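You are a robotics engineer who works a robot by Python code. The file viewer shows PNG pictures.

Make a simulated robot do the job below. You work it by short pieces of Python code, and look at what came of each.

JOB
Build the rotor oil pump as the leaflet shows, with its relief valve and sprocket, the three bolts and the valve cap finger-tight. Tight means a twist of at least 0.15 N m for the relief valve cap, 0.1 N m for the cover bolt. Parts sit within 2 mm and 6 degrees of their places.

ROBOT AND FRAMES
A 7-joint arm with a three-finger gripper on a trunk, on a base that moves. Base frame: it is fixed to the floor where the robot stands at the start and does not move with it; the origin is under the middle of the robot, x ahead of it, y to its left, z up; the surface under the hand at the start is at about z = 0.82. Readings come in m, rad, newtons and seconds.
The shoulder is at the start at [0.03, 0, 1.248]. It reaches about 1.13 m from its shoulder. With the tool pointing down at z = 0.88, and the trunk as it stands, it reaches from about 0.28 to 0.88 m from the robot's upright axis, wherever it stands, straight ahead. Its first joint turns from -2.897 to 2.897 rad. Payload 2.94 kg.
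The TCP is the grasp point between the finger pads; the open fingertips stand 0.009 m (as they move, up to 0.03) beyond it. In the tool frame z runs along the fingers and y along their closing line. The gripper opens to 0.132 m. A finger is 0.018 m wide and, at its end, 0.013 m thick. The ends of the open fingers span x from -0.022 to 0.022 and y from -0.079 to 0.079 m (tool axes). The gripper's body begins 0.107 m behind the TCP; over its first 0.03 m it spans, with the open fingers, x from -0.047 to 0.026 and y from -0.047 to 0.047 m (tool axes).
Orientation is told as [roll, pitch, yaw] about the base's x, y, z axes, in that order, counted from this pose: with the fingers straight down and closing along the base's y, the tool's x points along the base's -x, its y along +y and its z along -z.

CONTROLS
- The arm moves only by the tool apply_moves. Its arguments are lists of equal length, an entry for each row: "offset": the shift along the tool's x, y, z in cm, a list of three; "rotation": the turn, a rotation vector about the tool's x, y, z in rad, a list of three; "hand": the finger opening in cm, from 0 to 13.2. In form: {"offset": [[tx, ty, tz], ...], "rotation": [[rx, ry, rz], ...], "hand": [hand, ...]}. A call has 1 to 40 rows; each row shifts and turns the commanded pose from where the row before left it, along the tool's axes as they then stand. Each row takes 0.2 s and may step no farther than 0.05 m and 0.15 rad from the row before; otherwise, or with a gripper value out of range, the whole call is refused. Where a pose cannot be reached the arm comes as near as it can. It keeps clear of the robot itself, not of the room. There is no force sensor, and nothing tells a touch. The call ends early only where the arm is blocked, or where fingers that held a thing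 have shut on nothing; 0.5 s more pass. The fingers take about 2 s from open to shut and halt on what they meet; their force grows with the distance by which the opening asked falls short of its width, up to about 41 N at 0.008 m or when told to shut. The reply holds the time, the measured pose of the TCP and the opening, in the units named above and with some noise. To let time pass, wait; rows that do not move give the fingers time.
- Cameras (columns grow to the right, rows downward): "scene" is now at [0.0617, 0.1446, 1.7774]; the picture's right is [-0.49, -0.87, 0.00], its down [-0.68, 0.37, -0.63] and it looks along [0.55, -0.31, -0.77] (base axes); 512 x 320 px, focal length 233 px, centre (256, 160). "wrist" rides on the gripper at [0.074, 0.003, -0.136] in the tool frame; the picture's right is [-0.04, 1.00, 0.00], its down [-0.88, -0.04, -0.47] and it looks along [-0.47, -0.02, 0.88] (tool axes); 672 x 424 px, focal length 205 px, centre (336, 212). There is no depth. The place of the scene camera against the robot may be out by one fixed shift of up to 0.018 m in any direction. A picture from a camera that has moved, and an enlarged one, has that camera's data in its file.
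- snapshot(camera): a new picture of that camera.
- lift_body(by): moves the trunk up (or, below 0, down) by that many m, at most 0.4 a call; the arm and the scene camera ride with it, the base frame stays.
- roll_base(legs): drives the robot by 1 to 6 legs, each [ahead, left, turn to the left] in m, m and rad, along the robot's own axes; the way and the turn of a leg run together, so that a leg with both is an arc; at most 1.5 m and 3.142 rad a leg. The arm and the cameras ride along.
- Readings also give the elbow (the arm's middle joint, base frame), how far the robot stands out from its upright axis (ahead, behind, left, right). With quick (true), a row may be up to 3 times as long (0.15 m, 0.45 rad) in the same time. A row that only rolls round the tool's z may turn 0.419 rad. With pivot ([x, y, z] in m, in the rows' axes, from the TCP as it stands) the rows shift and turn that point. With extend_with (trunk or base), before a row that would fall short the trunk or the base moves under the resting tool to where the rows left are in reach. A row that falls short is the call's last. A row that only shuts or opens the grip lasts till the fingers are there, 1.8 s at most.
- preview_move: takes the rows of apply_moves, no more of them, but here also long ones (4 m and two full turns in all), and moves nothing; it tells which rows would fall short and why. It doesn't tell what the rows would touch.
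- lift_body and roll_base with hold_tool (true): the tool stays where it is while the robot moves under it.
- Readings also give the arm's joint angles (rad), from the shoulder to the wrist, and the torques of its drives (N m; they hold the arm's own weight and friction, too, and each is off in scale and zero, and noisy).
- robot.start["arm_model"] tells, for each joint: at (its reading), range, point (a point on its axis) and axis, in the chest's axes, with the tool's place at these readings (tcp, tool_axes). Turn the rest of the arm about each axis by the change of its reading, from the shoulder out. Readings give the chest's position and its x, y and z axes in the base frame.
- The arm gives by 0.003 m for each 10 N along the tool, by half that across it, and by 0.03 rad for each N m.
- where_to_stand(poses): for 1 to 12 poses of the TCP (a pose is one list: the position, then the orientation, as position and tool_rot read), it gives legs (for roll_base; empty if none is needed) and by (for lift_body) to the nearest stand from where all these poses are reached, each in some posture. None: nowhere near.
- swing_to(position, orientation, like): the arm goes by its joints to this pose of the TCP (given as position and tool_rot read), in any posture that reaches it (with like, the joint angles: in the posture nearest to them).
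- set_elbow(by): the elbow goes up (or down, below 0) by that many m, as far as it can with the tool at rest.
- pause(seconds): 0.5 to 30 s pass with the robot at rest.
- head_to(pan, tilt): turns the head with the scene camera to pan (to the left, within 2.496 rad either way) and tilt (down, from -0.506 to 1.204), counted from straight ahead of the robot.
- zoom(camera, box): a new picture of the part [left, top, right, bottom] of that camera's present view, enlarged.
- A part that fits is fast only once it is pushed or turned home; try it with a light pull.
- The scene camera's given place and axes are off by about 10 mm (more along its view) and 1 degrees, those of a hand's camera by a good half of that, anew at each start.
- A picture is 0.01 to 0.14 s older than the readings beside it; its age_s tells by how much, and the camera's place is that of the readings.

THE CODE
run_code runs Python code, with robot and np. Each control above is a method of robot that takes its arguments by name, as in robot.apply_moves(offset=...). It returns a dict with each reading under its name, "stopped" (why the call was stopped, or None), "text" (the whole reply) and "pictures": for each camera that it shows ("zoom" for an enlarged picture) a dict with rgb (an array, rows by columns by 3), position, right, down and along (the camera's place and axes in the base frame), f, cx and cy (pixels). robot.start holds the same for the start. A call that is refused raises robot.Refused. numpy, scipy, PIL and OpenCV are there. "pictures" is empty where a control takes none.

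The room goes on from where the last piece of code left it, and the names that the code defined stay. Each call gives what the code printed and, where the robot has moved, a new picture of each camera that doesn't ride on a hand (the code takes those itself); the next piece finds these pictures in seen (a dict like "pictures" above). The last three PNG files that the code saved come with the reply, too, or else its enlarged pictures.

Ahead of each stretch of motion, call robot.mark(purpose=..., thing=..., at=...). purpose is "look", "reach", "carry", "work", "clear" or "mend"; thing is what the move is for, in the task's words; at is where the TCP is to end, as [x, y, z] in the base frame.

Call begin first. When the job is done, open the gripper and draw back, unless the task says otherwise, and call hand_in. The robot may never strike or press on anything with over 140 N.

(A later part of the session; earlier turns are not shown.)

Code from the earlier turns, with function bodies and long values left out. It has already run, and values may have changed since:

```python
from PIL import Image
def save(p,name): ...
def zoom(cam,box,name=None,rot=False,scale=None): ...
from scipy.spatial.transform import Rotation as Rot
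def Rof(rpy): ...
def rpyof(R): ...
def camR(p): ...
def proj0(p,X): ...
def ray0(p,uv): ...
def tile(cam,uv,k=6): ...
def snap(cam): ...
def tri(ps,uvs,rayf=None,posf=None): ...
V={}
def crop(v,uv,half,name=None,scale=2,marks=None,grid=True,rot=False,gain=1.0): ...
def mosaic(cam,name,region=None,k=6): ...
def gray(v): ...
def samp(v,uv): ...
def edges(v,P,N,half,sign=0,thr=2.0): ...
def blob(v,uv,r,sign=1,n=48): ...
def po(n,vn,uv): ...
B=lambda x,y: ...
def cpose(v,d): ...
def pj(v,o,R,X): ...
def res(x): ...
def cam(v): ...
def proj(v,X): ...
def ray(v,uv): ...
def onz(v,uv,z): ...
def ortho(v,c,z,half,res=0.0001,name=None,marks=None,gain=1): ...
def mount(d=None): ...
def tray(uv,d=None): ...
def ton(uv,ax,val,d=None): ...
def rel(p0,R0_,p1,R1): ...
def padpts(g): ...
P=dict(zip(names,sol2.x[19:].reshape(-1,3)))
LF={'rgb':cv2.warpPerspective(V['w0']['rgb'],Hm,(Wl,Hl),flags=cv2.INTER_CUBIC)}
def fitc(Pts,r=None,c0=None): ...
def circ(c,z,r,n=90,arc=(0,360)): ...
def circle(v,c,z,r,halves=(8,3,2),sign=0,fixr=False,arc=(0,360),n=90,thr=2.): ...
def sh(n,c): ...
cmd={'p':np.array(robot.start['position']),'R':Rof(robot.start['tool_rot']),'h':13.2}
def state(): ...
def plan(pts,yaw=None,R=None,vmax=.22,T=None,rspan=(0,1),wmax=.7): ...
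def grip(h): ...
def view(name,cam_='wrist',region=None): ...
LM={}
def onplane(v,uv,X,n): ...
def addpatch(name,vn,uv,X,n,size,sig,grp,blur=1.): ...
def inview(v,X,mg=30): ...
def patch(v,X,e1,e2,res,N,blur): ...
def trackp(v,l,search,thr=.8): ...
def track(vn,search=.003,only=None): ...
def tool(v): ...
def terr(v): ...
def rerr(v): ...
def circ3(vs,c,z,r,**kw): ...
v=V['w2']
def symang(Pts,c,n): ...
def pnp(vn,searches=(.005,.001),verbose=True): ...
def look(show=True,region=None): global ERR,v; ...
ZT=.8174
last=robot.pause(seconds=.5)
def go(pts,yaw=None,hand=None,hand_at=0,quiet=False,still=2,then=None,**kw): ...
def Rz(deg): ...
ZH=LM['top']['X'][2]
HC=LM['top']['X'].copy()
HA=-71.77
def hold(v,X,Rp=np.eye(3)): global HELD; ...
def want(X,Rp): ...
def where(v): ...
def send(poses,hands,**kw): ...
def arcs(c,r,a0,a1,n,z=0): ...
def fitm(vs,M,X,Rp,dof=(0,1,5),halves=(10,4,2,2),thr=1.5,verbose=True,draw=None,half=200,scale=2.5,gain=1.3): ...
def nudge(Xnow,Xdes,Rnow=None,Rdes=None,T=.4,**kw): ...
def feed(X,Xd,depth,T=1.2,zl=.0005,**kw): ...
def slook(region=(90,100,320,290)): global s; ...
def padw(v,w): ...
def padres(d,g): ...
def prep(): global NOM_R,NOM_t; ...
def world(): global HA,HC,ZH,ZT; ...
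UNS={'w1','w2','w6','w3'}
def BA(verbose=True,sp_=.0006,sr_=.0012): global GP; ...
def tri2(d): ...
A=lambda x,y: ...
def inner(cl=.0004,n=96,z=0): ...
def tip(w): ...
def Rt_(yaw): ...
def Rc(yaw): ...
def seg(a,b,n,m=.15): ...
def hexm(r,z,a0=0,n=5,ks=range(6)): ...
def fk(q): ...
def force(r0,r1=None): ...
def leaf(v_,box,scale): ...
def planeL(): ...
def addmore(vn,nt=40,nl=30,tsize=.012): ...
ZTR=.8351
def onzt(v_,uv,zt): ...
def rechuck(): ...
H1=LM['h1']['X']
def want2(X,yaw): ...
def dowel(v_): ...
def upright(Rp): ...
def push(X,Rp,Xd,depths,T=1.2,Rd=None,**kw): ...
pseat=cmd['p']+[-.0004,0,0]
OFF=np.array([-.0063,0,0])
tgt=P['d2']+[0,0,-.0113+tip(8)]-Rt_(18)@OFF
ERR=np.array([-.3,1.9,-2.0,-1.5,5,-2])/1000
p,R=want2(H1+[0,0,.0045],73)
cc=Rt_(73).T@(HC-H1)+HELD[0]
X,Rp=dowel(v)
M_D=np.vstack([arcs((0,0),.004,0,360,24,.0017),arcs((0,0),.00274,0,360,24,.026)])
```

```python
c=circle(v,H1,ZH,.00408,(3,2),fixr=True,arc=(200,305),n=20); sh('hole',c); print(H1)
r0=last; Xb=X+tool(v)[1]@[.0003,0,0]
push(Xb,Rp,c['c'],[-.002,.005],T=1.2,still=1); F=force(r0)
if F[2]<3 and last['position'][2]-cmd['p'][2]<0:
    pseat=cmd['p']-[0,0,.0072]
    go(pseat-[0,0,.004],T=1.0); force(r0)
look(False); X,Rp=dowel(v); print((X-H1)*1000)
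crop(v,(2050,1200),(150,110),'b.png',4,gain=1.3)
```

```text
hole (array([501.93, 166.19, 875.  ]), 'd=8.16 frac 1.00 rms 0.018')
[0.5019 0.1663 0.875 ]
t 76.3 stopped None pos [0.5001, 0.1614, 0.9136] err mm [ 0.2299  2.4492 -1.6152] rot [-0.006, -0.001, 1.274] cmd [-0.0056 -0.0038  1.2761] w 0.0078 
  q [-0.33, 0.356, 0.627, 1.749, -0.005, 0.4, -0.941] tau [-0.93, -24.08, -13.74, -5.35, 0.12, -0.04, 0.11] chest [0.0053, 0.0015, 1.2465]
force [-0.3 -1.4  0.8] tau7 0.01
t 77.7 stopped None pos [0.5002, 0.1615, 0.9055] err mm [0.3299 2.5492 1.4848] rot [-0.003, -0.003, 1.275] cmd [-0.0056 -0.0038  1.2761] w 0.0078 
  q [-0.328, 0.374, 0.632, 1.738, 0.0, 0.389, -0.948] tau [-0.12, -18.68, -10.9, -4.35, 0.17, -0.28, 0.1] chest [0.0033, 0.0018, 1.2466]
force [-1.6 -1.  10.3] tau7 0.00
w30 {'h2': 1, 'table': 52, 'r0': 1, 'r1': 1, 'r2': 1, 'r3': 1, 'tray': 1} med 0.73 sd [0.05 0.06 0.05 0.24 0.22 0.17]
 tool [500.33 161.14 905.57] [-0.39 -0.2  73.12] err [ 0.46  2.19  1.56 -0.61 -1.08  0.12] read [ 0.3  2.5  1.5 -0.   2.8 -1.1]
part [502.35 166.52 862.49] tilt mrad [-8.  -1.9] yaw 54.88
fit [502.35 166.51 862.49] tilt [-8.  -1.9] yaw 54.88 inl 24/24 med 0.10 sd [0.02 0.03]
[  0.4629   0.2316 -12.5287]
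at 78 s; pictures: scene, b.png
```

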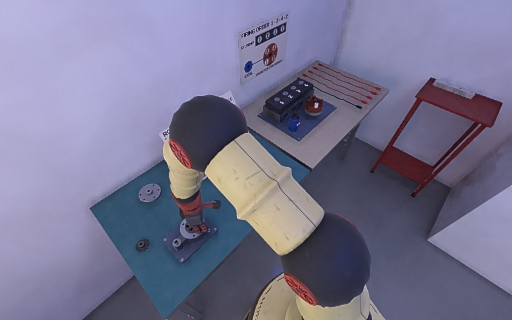

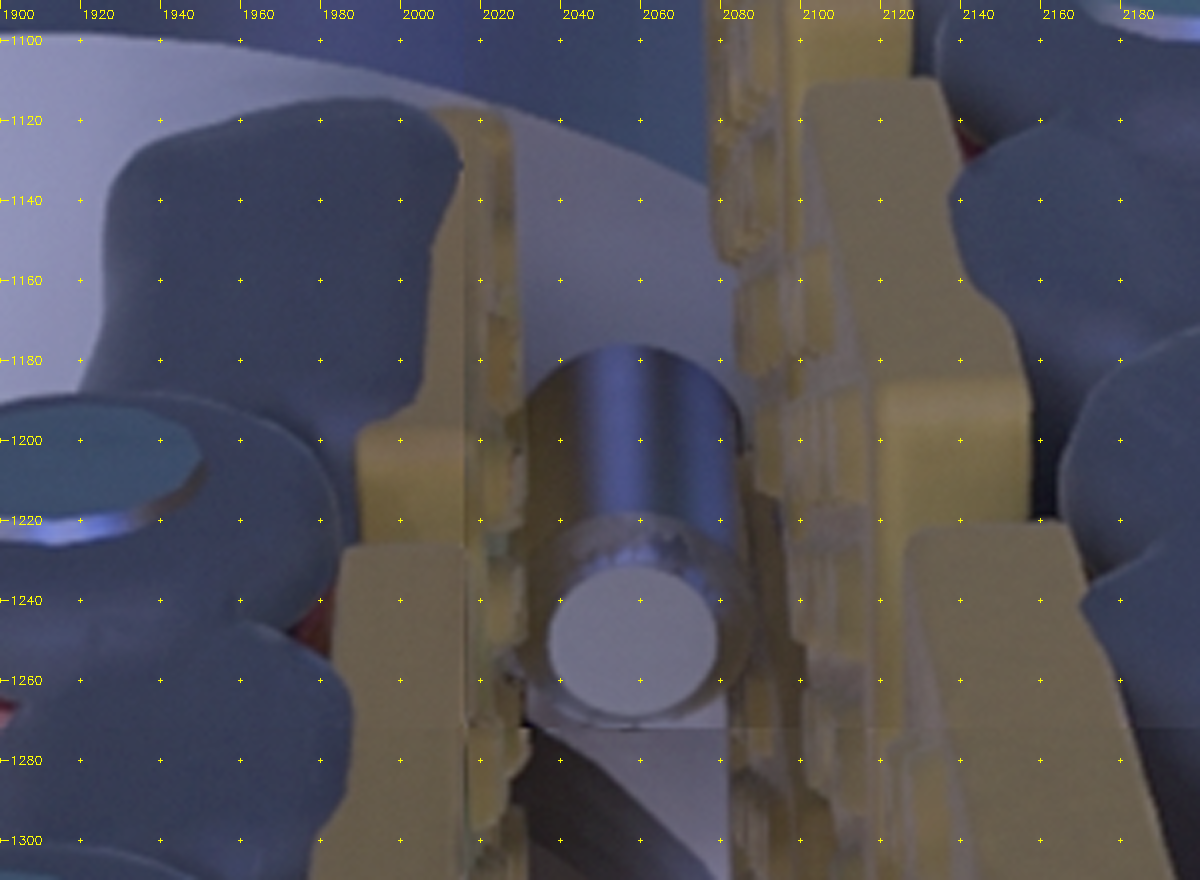

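```python
for n in('h1','h3'): LM[n]['on']=False
vs=[V['w4'],V['w16'],V['w23'],V['w7']]
cb=tri2({'w4':(772*3,634*3),'w23':(1125*3,479*3),'w16':(1032*3,557*3)})[0]; print(cb)
cb,rb=circ3(vs,cb,cb[2],.0062,sign=1)
cc=cb-Rz(200)@[.0034,0,0]; hs=[]
for a in(0,62,120,240,292):
    X,r=circ3(vs,cc+Rz(200+a)@[.04,0,0],ZT+.017,.0042,sign=1); hs.append(X)
hs=np.array(hs); cc=hs[[0,2,3]].mean(0); print(cc,np.degrees(np.arctan2(*(hs-cc)[:,1::-1].T)),np.linalg.norm(hs-cc,axis=1),cb-cc,cc[2]-ZT)
sh('rim',circle(V['w4'],cc,cc[2]-.001,.05,(4,2)))
```

```text
[0.8046 0.3142 0.8512]
[805.75 314.35 851.01] d [np.float64(12.36), np.float64(12.3), np.float64(12.34), np.float64(12.33)] frac [np.float64(1.0), np.float64(1.0), np.float64(1.0), np.float64(1.0)] miss [0.   0.02 0.02 0.02]
[771.36 301.96 835.01] d [np.float64(8.98), np.float64(8.93), np.float64(8.97), np.float64(8.97)] frac [np.float64(1.0), np.float64(1.0), np.float64(1.0), np.float64(1.0)] miss [0.01 0.01 0.02 0.01]
[803.27 275.94 835.01] d [np.float64(8.35), np.float64(8.28), np.float64(8.35), np.float64(8.34)] frac [np.float64(1.0), np.float64(1.0), np.float64(1.0), np.float64(1.0)] miss [0.   0.01 0.02 0.01]
[839.48 289.71 835.02] d [np.float64(8.93), np.float64(8.87), np.float64(8.93), np.float64(8.89)] frac [np.float64(1.0), np.float64(1.0), np.float64(1.0), np.float64(1.0)] miss [0.   0.02 0.02 0.02]
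[816.   354.84 835.03] d [np.float64(8.96), np.float64(8.89), np.float64(8.95), np.float64(8.92)] frac [np.float64(1.0), np.float64(1.0), np.float64(1.0), np.float64(1.0)] miss [0.   0.03 0.03 0.02]
[782.28 345.29 835.04] d [np.float64(8.37), np.float64(8.29), np.float64(8.36), np.float64(8.32)] frac [np.float64(1.0), np.float64(1.0), np.float64(1.0), np.float64(1.0)] miss [0.   0.02 0.03 0.01]
[0.8089 0.3155 0.835 ] [-160.1856  -98.1651  -40.1918   79.8301  131.8344] [0.04 0.04 0.04 0.04 0.04] [-0.0032 -0.0012  0.016 ] 0.015982286709461335
rim (array([808.62, 315.56, 834.02]), 'd=100.17 frac 0.49 rms 0.078')
at 78 s; pictures: none, as the robot has not moved
```

```python
M_COV=np.vstack([arcs(Rz(a)@[.04,0,0],r,0,340,18,.016) for a,r in((0,.00447),(62,.00417),(120,.00447),(240,.00447),(292,.00417))]+[arcs((.0034,0),.00616,0,345,24,.032)])
COV=(cc-[0,0,.016],Rz(-160.18))
robot.mark(purpose='clear',thing='dowel',at=[*cmd['p'][:2],.98])
send([(pseat,cmd['R']),(pseat+[0,0,.001],cmd['R']),(pseat+[0,0,.001],cmd['R'])],[0,1.4,1.4]); state()
ERR=np.array([.3,1.0,-2.0,-1,4,-1.5])/1000
tgt=cc+[0,0,-.0135+tip(100)]
robot.mark(purpose='reach',thing='cover',at=tgt.tolist())
p=tgt-ERR[:3]
if last['width']>.012:
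    go([[*cmd['p'][:2],1.01],[*p[:2],.93],p+[0,0,.015]],R=Rc(-15),hand=11.8,hand_at=.2,vmax=.2,rspan=(.15,.9),still=3); look()
    COV=fitm(v,M_COV,*COV,halves=(4,2))
```

```text
t 78.8 stopped None pos [0.4985, 0.1598, 0.9076] err mm [-1.3701  0.8492 -1.4152] rot [-0.003, -0.002, 1.275] cmd [-0.0056 -0.0038  1.2761] w 0.0143 
  q [-0.328, 0.365, 0.632, 1.745, -0.003, 0.389, -0.944] tau [-0.29, -23.56, -13.92, -5.08, 0.02, 0.21, 0.18] chest [0.0053, 0.0022, 1.2459]
t 83.9 stopped None pos [0.8108, 0.3169, 0.8593] err mm [ 2.1533  2.3929 -2.3654] rot [-0.002, -0.005, -0.257] cmd [ 0.002  -0.0036 -0.2603] w 0.1177 
  q [-0.386, 1.34, 0.115, 0.581, -0.003, 1.093, 0.644] tau [-0.48, -41.35, -18.48, -11.11, 0.17, 0.11, 0.11] chest [0.008, 0.0058, 1.2474]
w31 {'table': 8} med 0.35 sd [0.25 0.12 0.14 0.67 1.07 0.51]
 tool [810.49 316.92 859.56] [ -0.02  -0.13 -14.75] err [ 1.85  2.41 -2.11 -1.97  1.97  2.9 ] read [ 2.2  2.4 -2.4 -4.2 -0.3  3.3]
fit [809.25 315.65 819.02] tilt [0. 0.] yaw -160.25 inl 113/114 med 0.32 sd [0.02 0.01 0.44]
at 84 s; pictures: scene, a.png
```

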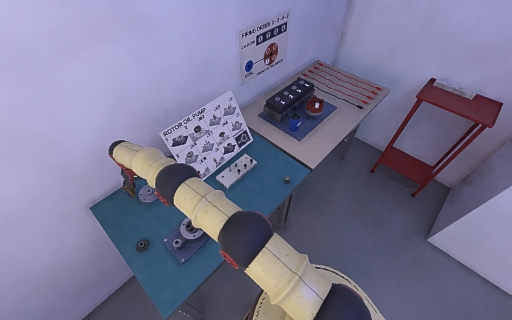

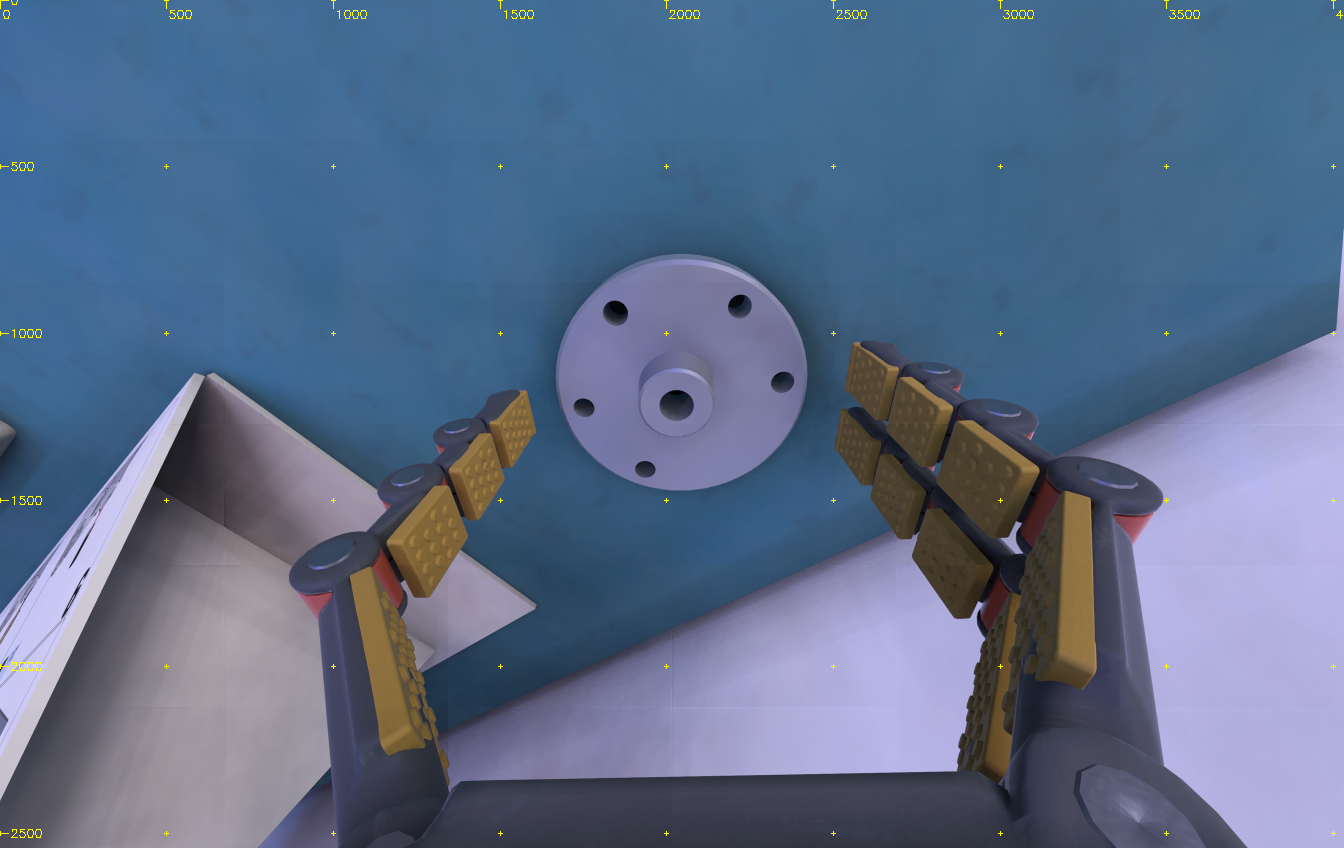

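```python
X,Rp=fitm(v,M_COV,*COV,dof=range(6),halves=(3,2))
tgt=X+[0,0,.016-.0135+tip(100)]
go(tgt-ERR[:3],T=.8,then=0); look(False); vg=v
X,Rp=fitm(v,M_COV,*COV,dof=range(6),halves=(12,5,2,2),draw='a.png',half=480,scale=1.1); hold(v,X,Rp)
```

```text
fit [809.05 315.72 819.31] tilt [ 3.7 -2. ] yaw -160.21 inl 114/114 med 0.25 sd [0.04 0.02 0.06 1.23 1.21 0.54]
t 86.8 stopped None pos [0.8097, 0.3152, 0.8438] err mm [ 2.4977  1.8863 -3.2583] rot [-0.005, -0.001, -0.256] cmd [ 0.002  -0.0036 -0.2603] w 0.0996 
  q [-0.384, 1.375, 0.108, 0.559, -0.003, 1.094, 0.642] tau [-0.43, -42.93, -18.74, -10.64, 0.35, -0.01, 0.07] chest [0.0082, 0.0058, 1.2474]
w32 {'table': 4} med 0.44 sd [0.79 0.54 0.57 3.86 3.96 2.03]
 tool [809.16 315.05 842.76] [ -0.38  -0.22 -14.43] err [ 1.96  1.74 -4.3  -8.32  1.98  8.47] read [ 2.5  1.9 -3.3 -6.1  4.3  4.3]
fit [807.83 315.19 818.59] tilt [-2.4  2.7] yaw -159.89 inl 114/114 med 0.31 sd [0.04 0.02 0.05 1.24 1.24 0.57]
held at [ 1.42 -0.04 24.17] axis [   -0.8    -4.5 -1000. ]
at 87 s; pictures: scene, a.png
```

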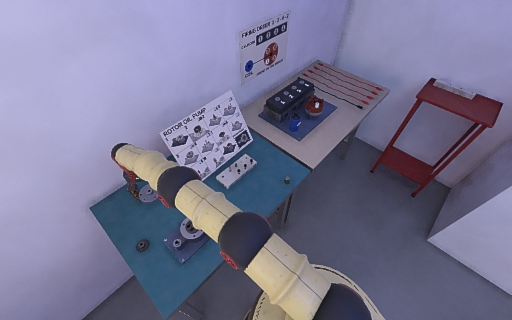

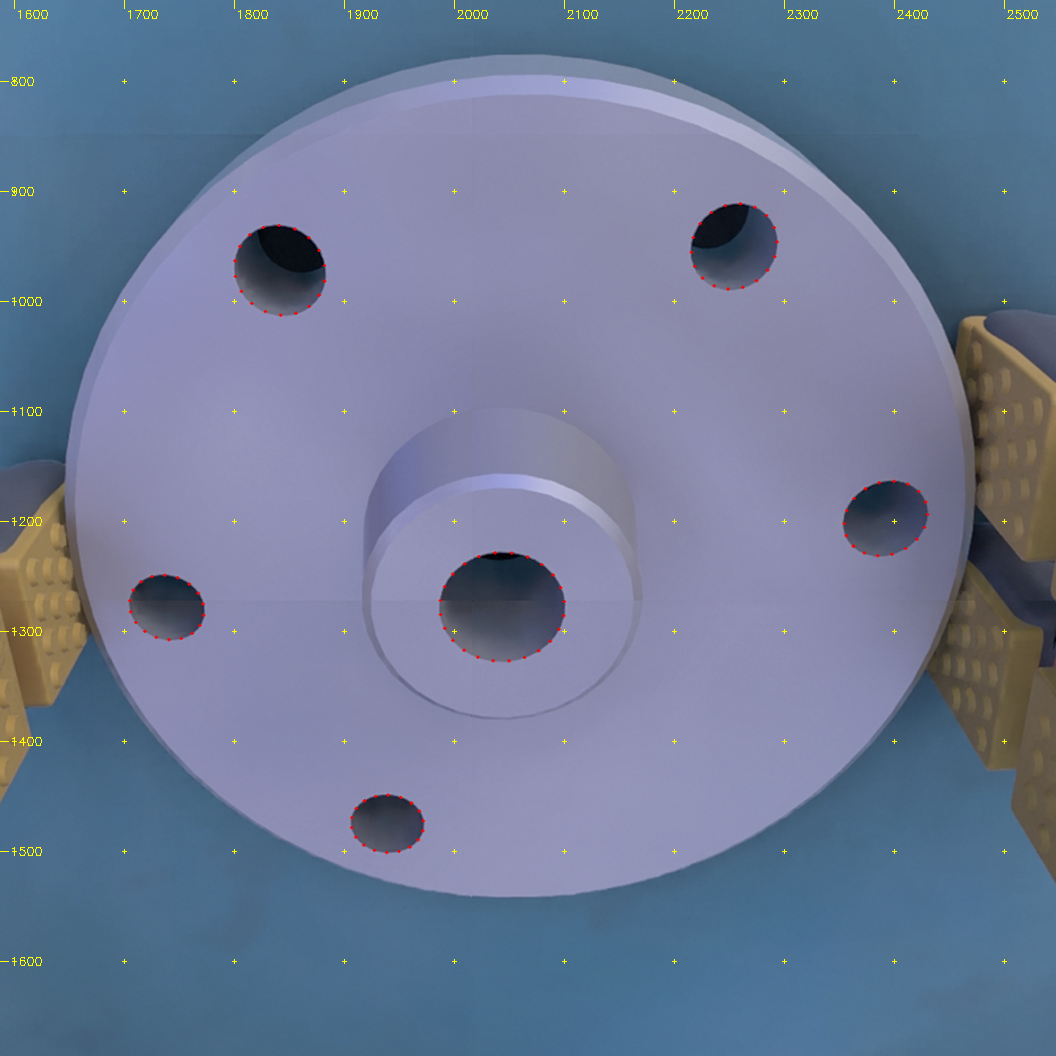

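```python
robot.mark(purpose='carry',thing='cover',at=(HC+[0,0,.0242]).tolist())
go(cmd['p']+[-.002,-.001,.02],T=.8,still=0); look(False); X,Rp=where(v); X,Rp=fitm(v,M_COV,X,Rp,dof=range(6),halves=(8,3,2),draw='a.png',half=480,scale=.8); H0=HELD; hold(v,X,Rp); UNS.add(v['name'])
```

```text
t 88.7 stopped None pos [0.8061, 0.3146, 0.8658] err mm [ 0.8977  2.2863 -1.2583] rot [-0.005, -0.003, -0.256] cmd [ 0.002  -0.0036 -0.2603] w 0.0996 
  q [-0.386, 1.307, 0.129, 0.613, -0.005, 1.086, 0.646] tau [0.07, -43.22, -19.51, -11.4, 0.15, 0.23, 0.06] chest [0.0085, 0.006, 1.2474]
w33 {'table': 12} med 0.79 sd [0.32 0.18 0.33 1.38 1.49 0.69]
 tool [806.46 314.63 863.8 ] [ -0.37   0.11 -14.79] err [ 1.25  2.32 -3.26 -6.71  7.54  2.25] read [ 0.9  2.3 -1.3 -6.6  2.4  4.3]
part [804.99 314.82 839.63] tilt mrad [3.2 1.1] yaw -160.24
fit [804.97 314.82 839.64] tilt [2.8 1.2] yaw -160.24 inl 112/114 med 0.33 sd [0.04 0.02 0.05 1.24 1.23 0.59]
held at [ 1.44 -0.04 24.16] axis [   -0.5    -4.6 -1000. ]
at 89 s; pictures: scene, a.png
```

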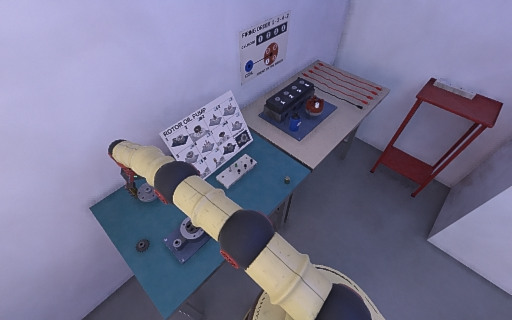

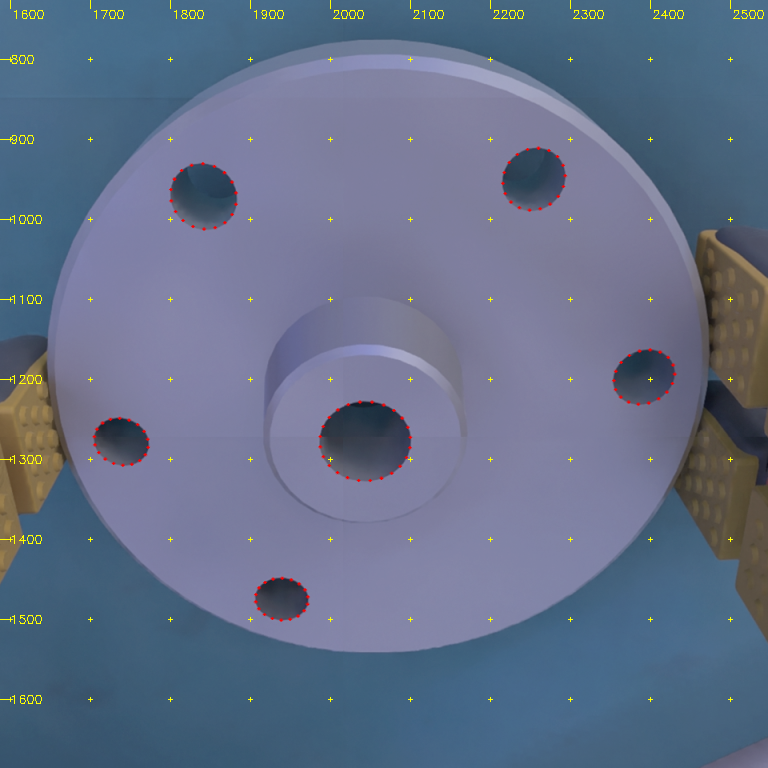

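```python
new=addmore('w29',nt=30,nl=8)+addmore('w16',nt=20,nl=0)
X,r=circ3([V['w16'],V['w13'],V['w6']],LM['valve']['X'],ZH-.002,.016,sign=-1); LM['tower']=dict(X=X,kind='c',r=r,sign=-1,obs={},sig=.25,on=True); new.append('tower')
X,r=circ3([V['w21'],V['w27'],V['w22']],(.728,-.019),ZTR,.0065,sign=1); LM['trh']=dict(X=X,kind='c',r=r,sign=1,obs={},sig=.25,on=True); new.append('trh')
for vn in V:
    if V[vn]['cam']=='wrist': c=track(vn,.0015,new); V[vn].pop('g',None) if vn not in('w0','w13','w14','w21','w29','w16') else 0
prep(); BA(); world()
for n in('w29','w30'): print(n,sum(n in l['obs'] for l in LM.values()),terr(V[n]))
X,Rp=where(v); X,Rp=fitm(v,M_COV,X,Rp,dof=range(6),halves=(8,3,2)); hold(v,X,Rp)
ERR=np.array([.2,2.2,-2.2,-2.5,6,-.5])/1000
p,R=want(HC+[0,0,.048],Rz(HA)); print(p,np.degrees(rpyof(R)))
go([[.76,.295,.975],[*p[:2],.975],p],R=R,vmax=.12,rspan=(.05,.85),still=3)
for n in('h0','h2','h4','top'): LM[n]['on']=False
look(); X,Rp=where(v); X,Rp=fitm(v,M_COV,X,Rp,dof=range(6),halves=(8,3,2)); print((X-HC)*1000)
```

```text
[499.06 267.43 872.98] d [np.float64(32.03), np.float64(32.03), np.float64(32.02)] frac [np.float64(1.0), np.float64(1.0), np.float64(1.0)] miss [0. 0. 0.]
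[728.4  -18.87 835.09] d [np.float64(13.39), np.float64(13.37), np.float64(13.39)] frac [np.float64(1.0), np.float64(1.0), np.float64(1.0)] miss [0.01 0.02 0.01]
mount w [-4.6129 -1.5222 12.0597 -8.0738 -1.6033  1.0136] sd [0.093  0.1917 0.4764 0.2529 0.3558 0.5213] 
 pad [ 13.0238   8.9544 -16.2225   6.4871   8.1872  67.3557  66.2136] cost 17.69077517688258 med 0.520826595786412
HC [532.4243 192.0792 875.1313] HA -71.71331365969884 ZT 0.81917494109746 bolt r 39.982387563037 mount [  69.5239   -2.0541 -124.7317]
w29 102 [ 0.5037  2.266  -1.9455 -2.688   7.2979 -0.9294]
w30 93 [ 0.4922  2.1746  1.7053 -0.6469 -0.7326 -0.0908]
part [804.79 315.17 840.3 ] tilt mrad [-0.6  0.8] yaw -160.18
fit [804.73 315.19 840.39] tilt [-0.6  1. ] yaw -160.19 inl 112/114 med 0.33 sd [0.04 0.02 0.05 1.24 1.23 0.59]
held at [ 1.49 -0.04 24.07] axis [   -0.4    -4.4 -1000. ]
[0.5325 0.1913 0.9494] [-0.5435 -0.2579 73.7806]
t 94.8 stopped None pos [0.5335, 0.1935, 0.9467] err mm [ 1.0036  2.1586 -2.7047] rot [-0.011, 0.0, 1.284] cmd [-0.0095 -0.0045  1.2877] w 0.0996 
  q [-0.37, 0.358, 0.593, 1.658, -0.012, 0.52, -0.904] tau [-0.02, -26.96, -15.19, -6.77, 0.03, 0.14, 0.12] chest [0.0062, 0.0034, 1.2469]
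w34 {'leaf': 8, 'table': 66, 'r1': 1, 'r2': 1} med 0.40 sd [0.08 0.06 0.05 0.19 0.26 0.1 ]
 tool [532.96 194.3  946.87] [-0.59  0.02 73.61] err [ 0.47  2.96 -2.53 -4.85  0.61 -2.92] read [ 1.   2.2 -2.7 -4.7 -0.2 -3.7]
part [532.82 192.78 922.8 ] tilt mrad [-5.4  2.4] yaw -71.85
fit [532.81 192.77 922.79] tilt [-4.6  3.6] yaw -71.84 inl 106/114 med 0.30 sd [0.02 0.04 0.05 1.2  1.06 0.57]
[ 0.3841  0.687  47.6621]
at 95 s; pictures: scene, a.png
```

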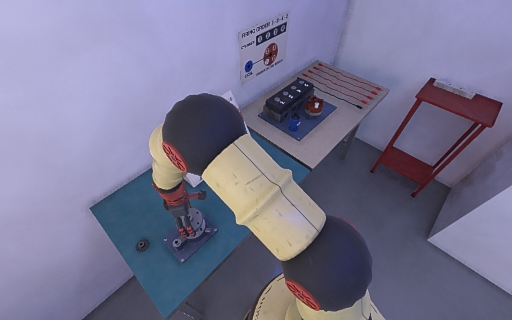

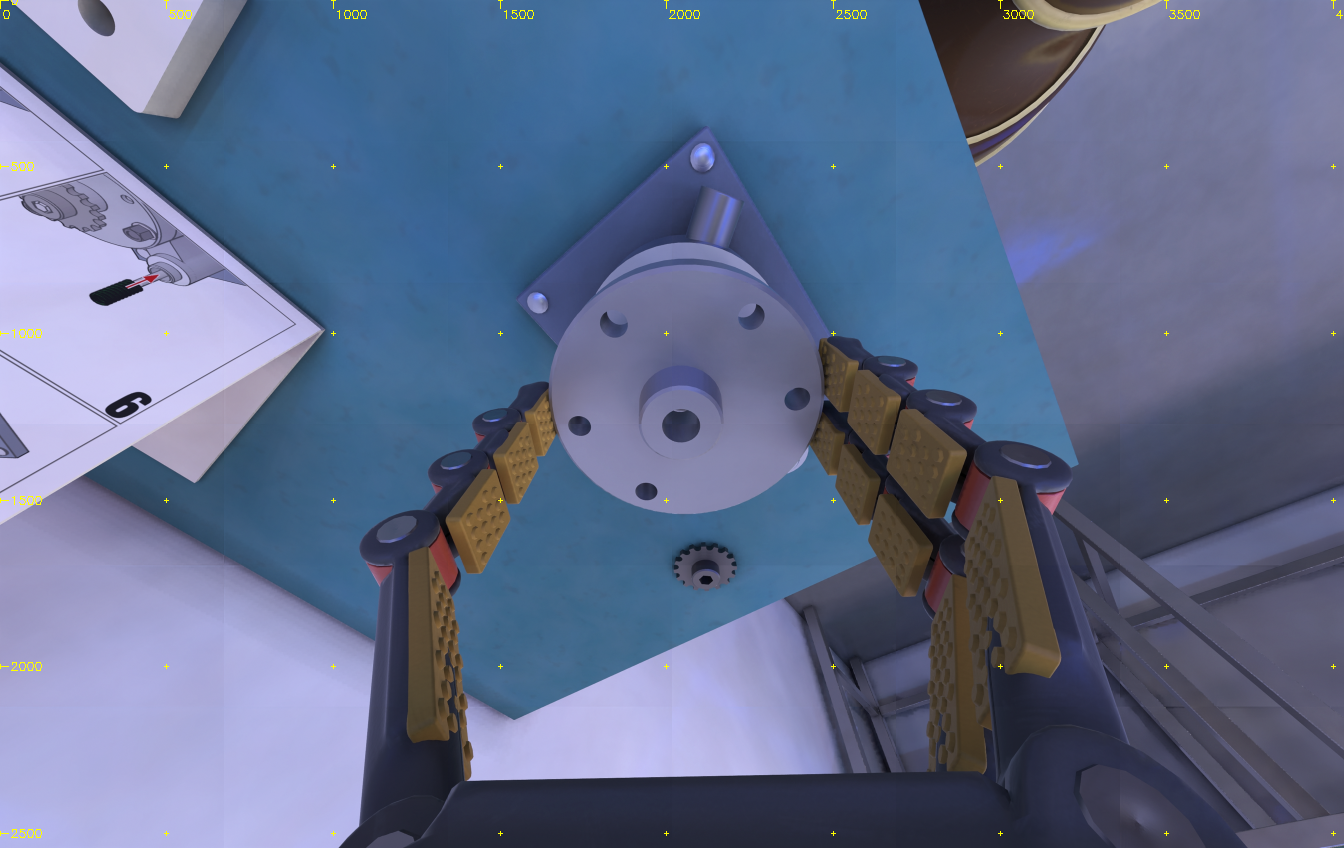

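```python
r0=last; RCV=Rz(HA)
def cover():
    X,Rp=where(v); X,Rp=fitm(v,M_COV,X,Rp,dof=range(6),halves=(6,3,2),draw='a.png',half=480,scale=1.); print((X-HC)*1000); return X,Rp
push(X,Rp,HC,[-.044,-.0165],T=2.0,Rd=RCV); force(r0); look(False); X,Rp=cover()
```

```text
t 97.7 stopped None pos [0.533, 0.1928, 0.9178] err mm [ 0.7806  2.2326 -0.4471] rot [-0.002, 0.001, 1.286] cmd [-0.0041 -0.0067  1.29  ] w 0.0996 
  q [-0.367, 0.436, 0.56, 1.667, 0.0, 0.469, -0.92] tau [-0.1, -27.71, -14.99, -6.34, 0.23, 0.11, 0.1] chest [0.0066, 0.0035, 1.2468]
force [ 0.4 -0.6 -0.1] tau7 -0.02
w35 {'valve': 1, 'table': 56, 'r1': 1, 'r2': 1, 'leaf': 2} med 0.66 sd [0.05 0.06 0.03 0.24 0.17 0.1 ]
 tool [533.01 193.86 915.94] [-0.02  0.01 73.65] err [ 0.79  3.29 -2.31 -5.65  5.52 -4.48] read [ 0.8  2.2 -0.4 -6.8  4.1 -4. ]
part [532.63 192.41 891.87] tilt mrad [ 4.1 -0.5] yaw -71.81
fit [532.63 192.42 891.87] tilt [ 3.8 -3.9] yaw -71.80 inl 111/114 med 0.25 sd [0.02 0.03 0.05 0.98 0.84 0.5 ]
[ 0.2053  0.3387 16.7367]
at 98 s; pictures: scene, a.png
```

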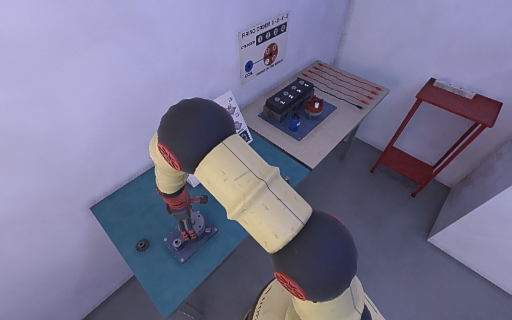

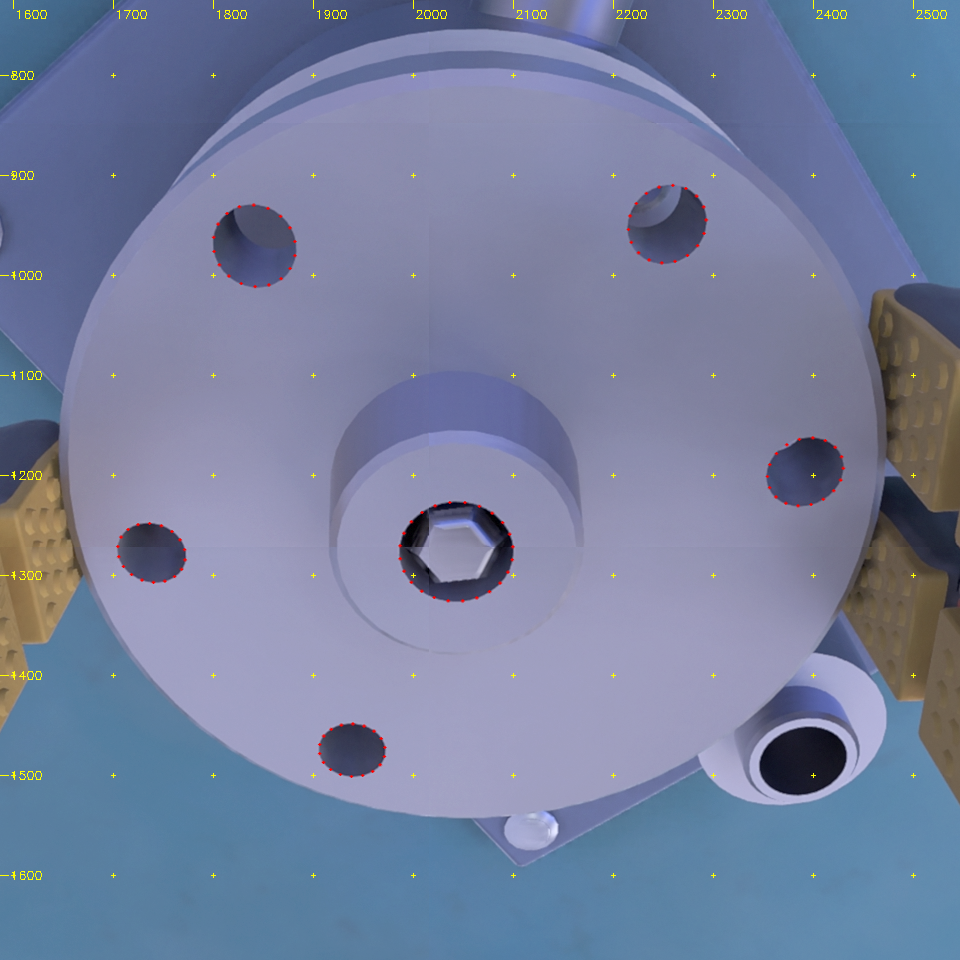

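```python
Rmid=Rot.from_matrix([Rp,RCV]).mean().as_matrix()
push(X,Rp,HC,[-.0145,-.005],T=1.2,Rd=Rmid,still=1); F=force(r0)
if F[2]<4 and last['position'][2]-cmd['p'][2]<.0003:
    pseat=cmd['p']-[0,0,.005]
    go(pseat-[0,0,.004],T=.8); force(r0)
look(False); X,Rp=cover()
```

```text
t 99.1 stopped None pos [0.532, 0.1933, 0.9048] err mm [ 0.0323  3.0243 -1.7082] rot [-0.003, 0.0, 1.295] cmd [-0.0064 -0.0054  1.2907] w 0.0996 
  q [-0.365, 0.454, 0.571, 1.662, 0.0, 0.449, -0.929] tau [0.09, -27.31, -14.35, -5.48, 0.17, 0.44, 0.08] chest [0.0065, 0.0035, 1.2469]
force [ 1.3  0.2 -0. ] tau7 -0.04
t 100.6 stopped None pos [0.5328, 0.1928, 0.8993] err mm [0.8323 2.5243 1.7918] rot [-0.003, -0.002, 1.292] cmd [-0.0064 -0.0054  1.2907] w 0.0996 
  q [-0.363, 0.471, 0.572, 1.648, 0.002, 0.443, -0.93] tau [0.89, -21.64, -12.62, -5.58, 0.25, 0.01, -0.22] chest [0.0036, 0.0017, 1.2469]
force [-0.8  0.1  8.1] tau7 -0.34
w36 {'valve': 1, 'table': 47, 'r1': 1, 'r2': 1, 'r3': 1, 'leaf': 1, 'tower': 1} med 0.63 sd [0.05 0.07 0.03 0.26 0.17 0.13]
 tool [533.19 193.14 899.06] [-0.15 -0.13 74.05] err [ 1.23  2.86  1.55 -1.88  4.53  1.65] read [ 0.8  2.5  1.8 -2.3  4.2  1.3]
part [532.9  191.73 874.99] tilt mrad [ 1.3 -2.3] yaw -71.42
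fit [532.9  191.77 875.18] tilt [ 0.9 -1.3] yaw -71.31 inl 105/114 med 0.27 sd [0.02 0.04 0.05 1.07 0.95 0.5 ]
[ 0.4724 -0.3053  0.048 ]
at 101 s; pictures: scene, a.png
```

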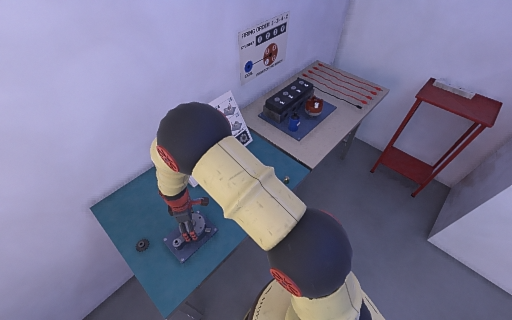

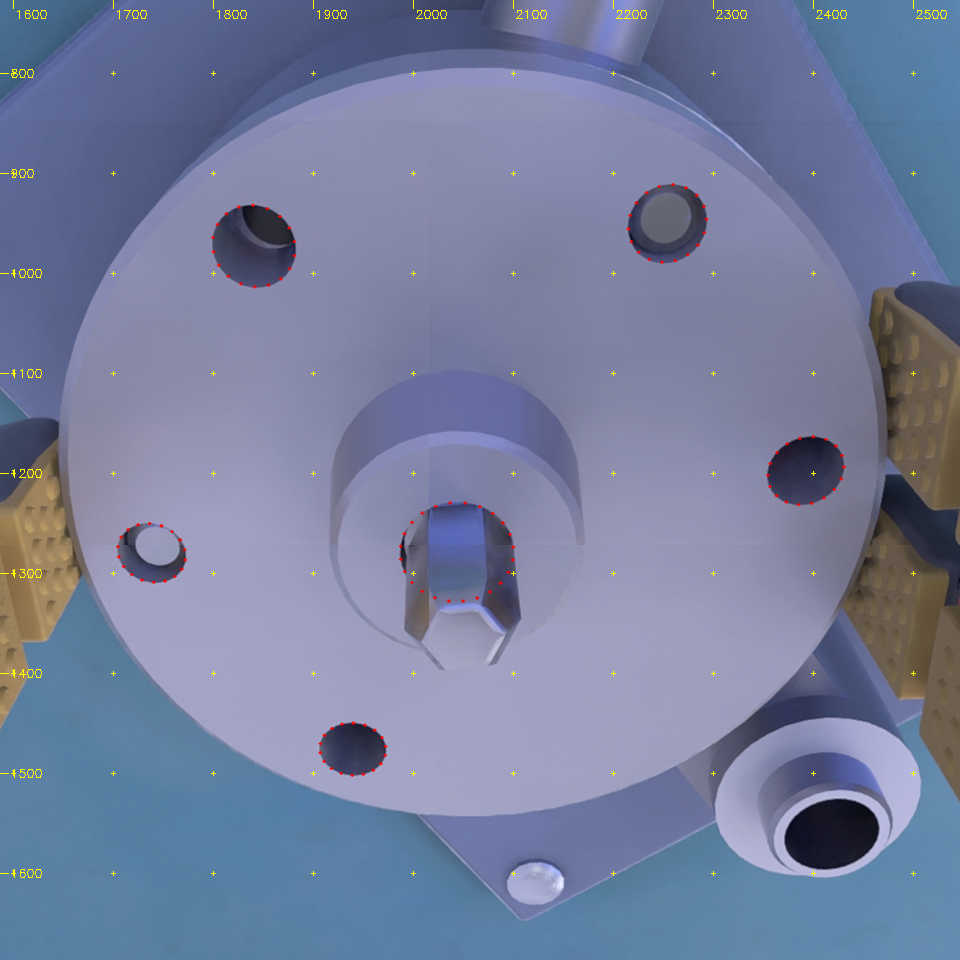

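```python
ims=[np.hstack([ortho(V[n],P[b]+[.0008,.0003,0],.8652,.014,.00007,gain=1.8) for n in('w21','w27','w14')]) for b in('b1','b2','b3')]; Image.fromarray(np.vstack(ims)).save('a.png')
Image.fromarray(leaf(V['w14'],(1850,1180,2120,1390),3)).save('b.png')
```

```text
at 101 s; pictures: a.png, b.png
```

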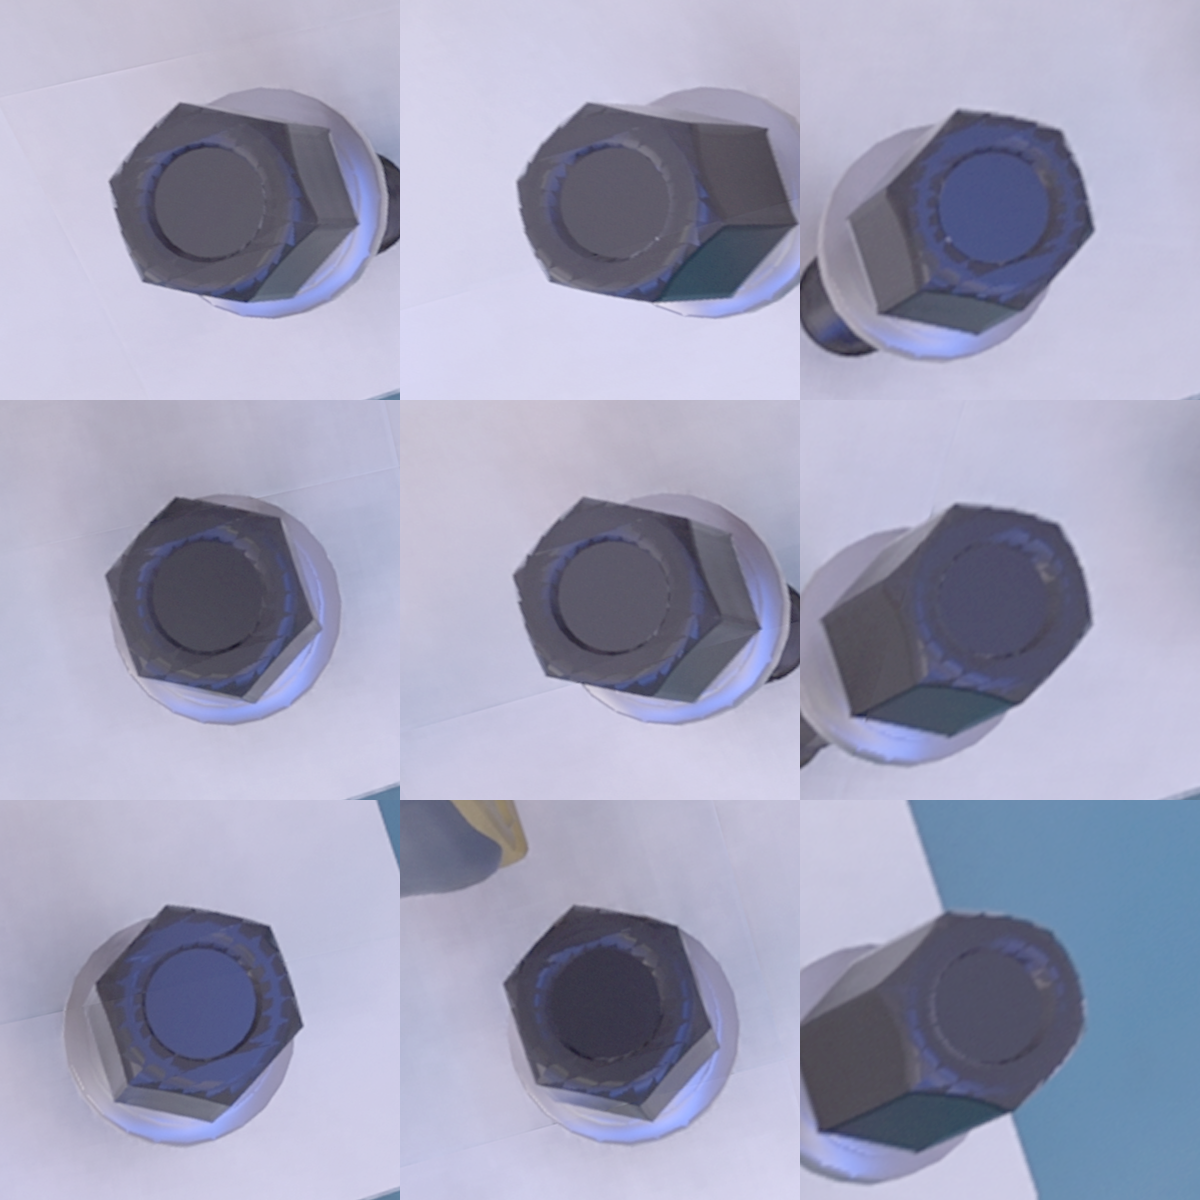

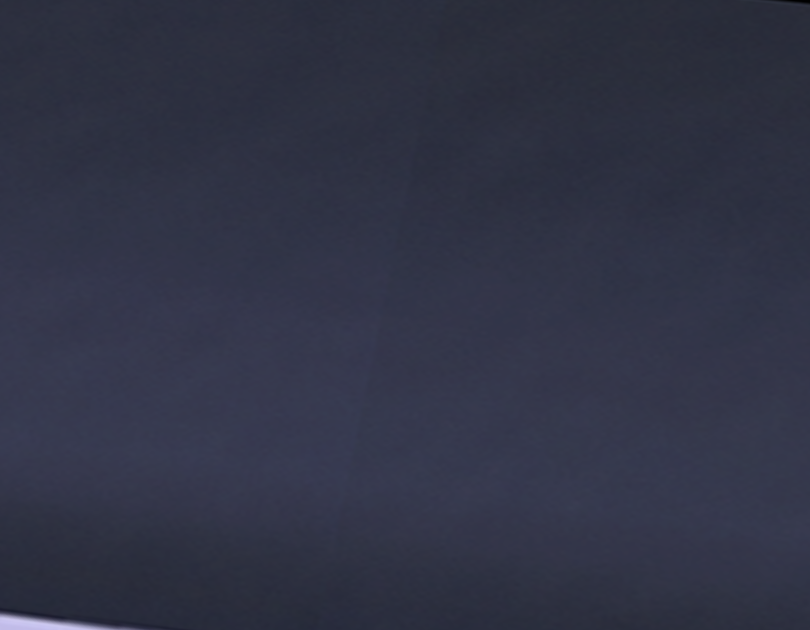

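```python
def fromortho(vn,c,z,half,res,px): return proj(V[vn],np.array([c[0]+half-px[1]*res,c[1]+half-(px[0]%400)*res,z]))
c=P['b1']+[.0008,.0003,0]
f=lambda d:tri2({k:fromortho(k,c,.8652,.014,.00007,x) for k,x in d.items()})
print('vertex',f({'w21':(181,103),'w27':(589,103),'w14':(958,110)})); print('low vertex',f({'w21':(359,224),'w27':(797,224)}),f({'w21':(329,129),'w27':(768,129)})); print('recess',f({'w21':(208,203),'w27':(615,203),'w14':(994,208)}))
def bolt_model(v_,X,Rp):
    # origin: centre of the hex vertices' plane
    o=(cam(v_)[0]-X)@Rp; az=np.degrees(np.arctan2(o[1],o[0])); ks=[k for k in range(6) if np.cos(np.radians(30+60*k-az))<0.05]
    return np.vstack([hexm(.00745,.0003,0,7,ks),arcs((0,0),.0081,az-70,az+70,20,ZFL)])
for z in(.851,.852,.853):
    print(z); 
    for n,arc in(('w21',(-170,-10)),('w27',(-170,-10)),('w14',(50,200))): sh(n,circle(V[n],P['b1']+[.0006,0,0],z,.0081,(5,2,2),arc=arc,fixr=True,n=30))
crop(LF,(1990,1290),(110,110),'b.png',4)
```

```text
vertex (array([ 0.7151, -0.095 ,  0.8633]), [np.float64(1.3889623215965093e-05), np.float64(7.339944225756498e-06), np.float64(9.24497145228773e-06)])
low vertex (array([ 0.7065, -0.1047,  0.8553]), [np.float64(1.1631114636697051e-05), np.float64(1.163111463656779e-05)]) (array([ 0.7136, -0.1023,  0.855 ]), [np.float64(1.9510193124568767e-05), np.float64(1.9510193124859276e-05)])
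recess (array([ 0.708 , -0.0972,  0.8639]), [np.float64(6.555655470034496e-05), np.float64(5.1553392370738804e-05), np.float64(2.256137310229101e-05)])
0.851
w21 (array([707.85, -97.28, 851.  ]), 'd=16.20 frac 0.50 rms 0.035')
w27 (array([708.  , -96.76, 851.  ]), 'd=16.20 frac 0.70 rms 0.056')
w14 (array([707.97, -97.42, 851.  ]), 'd=16.20 frac 0.77 rms 0.068')
0.852
w21 (array([707.86, -97.63, 852.  ]), 'd=16.20 frac 0.53 rms 0.050')
w27 (array([708.  , -97.37, 852.  ]), 'd=16.20 frac 0.70 rms 0.053')
w14 (array([707.75, -97.09, 852.  ]), 'd=16.20 frac 0.73 rms 0.061')
0.853
w21 (array([707.83, -97.96, 853.  ]), 'd=16.20 frac 0.53 rms 0.038')
w27 (array([708.  , -97.98, 853.  ]), 'd=16.20 frac 0.70 rms 0.049')
w14 (array([707.53, -96.75, 853.  ]), 'd=16.20 frac 0.73 rms 0.059')
at 101 s; pictures: b.png
```

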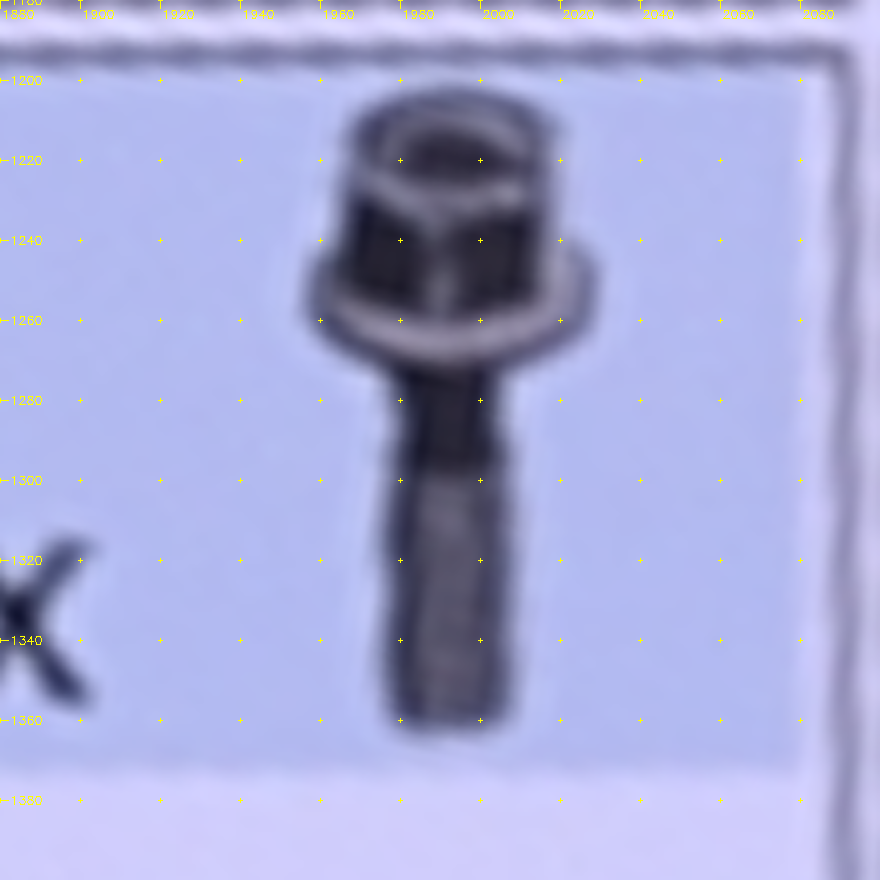

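```python
def bolt_model(v_,X,Rp,flange=True):
    o=(cam(v_)[0]-X)@Rp; az=np.degrees(np.arctan2(o[1],o[0])); ks=[k for k in range(6) if np.cos(np.radians(30+60*k-az))<0.05]
    return np.vstack([hexm(.0075,.0106,0,7,ks),arcs((0,0),RFL,az-70,az+70,20,0)])
for n,arc in(('w21',(-170,-10)),('w27',(-170,-10)),('w14',(50,200))): c=circle(V[n],(.708,-.0972),.853,.0086,(3,2,2),arc=arc,n=30); sh(n,c)
RFL=c['r']; BO={}
for b in('b1','b2','b3'): BO[b]=fitm([V['w21'],V['w27'],V['w14']],bolt_model,np.r_[P[b][:2]+[.0007,.0002],.853],Rz(17),dof=(0,1,2,5),halves=(4,2,2),draw='c.png',half=110,scale=2)
robot.mark(purpose='clear',thing='cover',at=[*cmd['p'][:2],.97])
p=pseat+[-.0006,.0004,.0003]; R=Rz(-.3)@cmd['R']
send([(p,R),(p,R),(p,R)],[0,0,11.2]); state()
ERR=np.array([.3,.6,-2.0,0,3.5,-1.5])/1000
GOFF=np.array([.0002,.0002,0]); yb=np.degrees(np.arctan2(BO['b1'][1][1,0],BO['b1'][1][0,0]))
tgt=BO['b1'][0]+[0,0,.0028+tip(12.6)]-Rt_(yb)@GOFF
robot.mark(purpose='reach',thing='cover bolt',at=tgt.tolist())
p=tgt-ERR[:3]
if last['width']>.106:
    go([[*cmd['p'][:2],.99],[*p[:2],.95],p+[0,0,.012]],R=Rc(yb),hand=2.3,hand_at=.2,vmax=.2,rspan=(.15,.9),still=3); look()
    X,Rp=fitm(v,bolt_model,*BO['b1'],halves=(4,2,2),draw='b.png',half=150,scale=3)
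```

```text
w21 (array([707.98, -97.49, 853.  ]), 'd=17.05 frac 0.73 rms 0.045')
w27 (array([708.  , -97.41, 853.  ]), 'd=17.16 frac 0.97 rms 0.046')
w14 (array([707.89, -97.06, 853.  ]), 'd=17.06 frac 0.87 rms 0.044')
fit [707.97 -97.35 853.03] tilt [0. 0.] yaw 18.81 inl 67/123 med 0.84 sd [0.02 0.04 0.07 8.81]
fit [ 721.84 -139.02  853.27] tilt [0. 0.] yaw 18.34 inl 75/130 med 0.74 sd [0.01 0.02 0.05 5.88]
fit [ 735.67 -180.75  853.03] tilt [0. 0.] yaw 18.14 inl 67/123 med 0.88 sd [0.02 0.02 0.05 8.06]
t 102.0 stopped None pos [0.5317, 0.1937, 0.8998] err mm [ 0.3323  3.0243 -2.0082] rot [-0.002, 0.0, 1.28] cmd [-0.0064 -0.0054  1.2855] w 0.1118 
  q [-0.365, 0.466, 0.574, 1.653, 0.0, 0.443, -0.918] tau [-0.69, -25.81, -14.3, -6.13, -0.01, 0.31, 0.13] chest [0.0064, 0.0035, 1.2482]
t 106.7 stopped None pos [0.71, -0.0972, 0.8986] err mm [ 2.0792  0.8735 -0.0787] rot [-0.004, -0.004, 0.328] cmd [-0.0011 -0.0033  0.3298] w 0.0225 
  q [0.141, 0.775, 0.387, 1.271, -0.002, 0.698, -0.468] tau [-0.51, -34.2, -16.12, -8.06, 0.03, 0.14, 0.15] chest [0.0069, -0.0002, 1.246]
w37 {'leaf': 19, 'table': 53, 'r2': 1, 'tray': 3} med 0.46 sd [0.04 0.04 0.03 0.09 0.16 0.09]
 tool [710.18 -97.01 898.06] [-0.24 -0.12 18.78] err [ 2.25  1.07 -0.61 -3.28  0.08 -2.14] read [ 2.1  0.9 -0.1 -2.5 -1.6 -1.9]
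fit [708.15 -97.27 853.03] tilt [0. 0.] yaw 18.28 inl 37/48 med 0.38 sd [ 0.04  0.02 11.13]
at 107 s; pictures: scene, c.png, a.png, b.png
```

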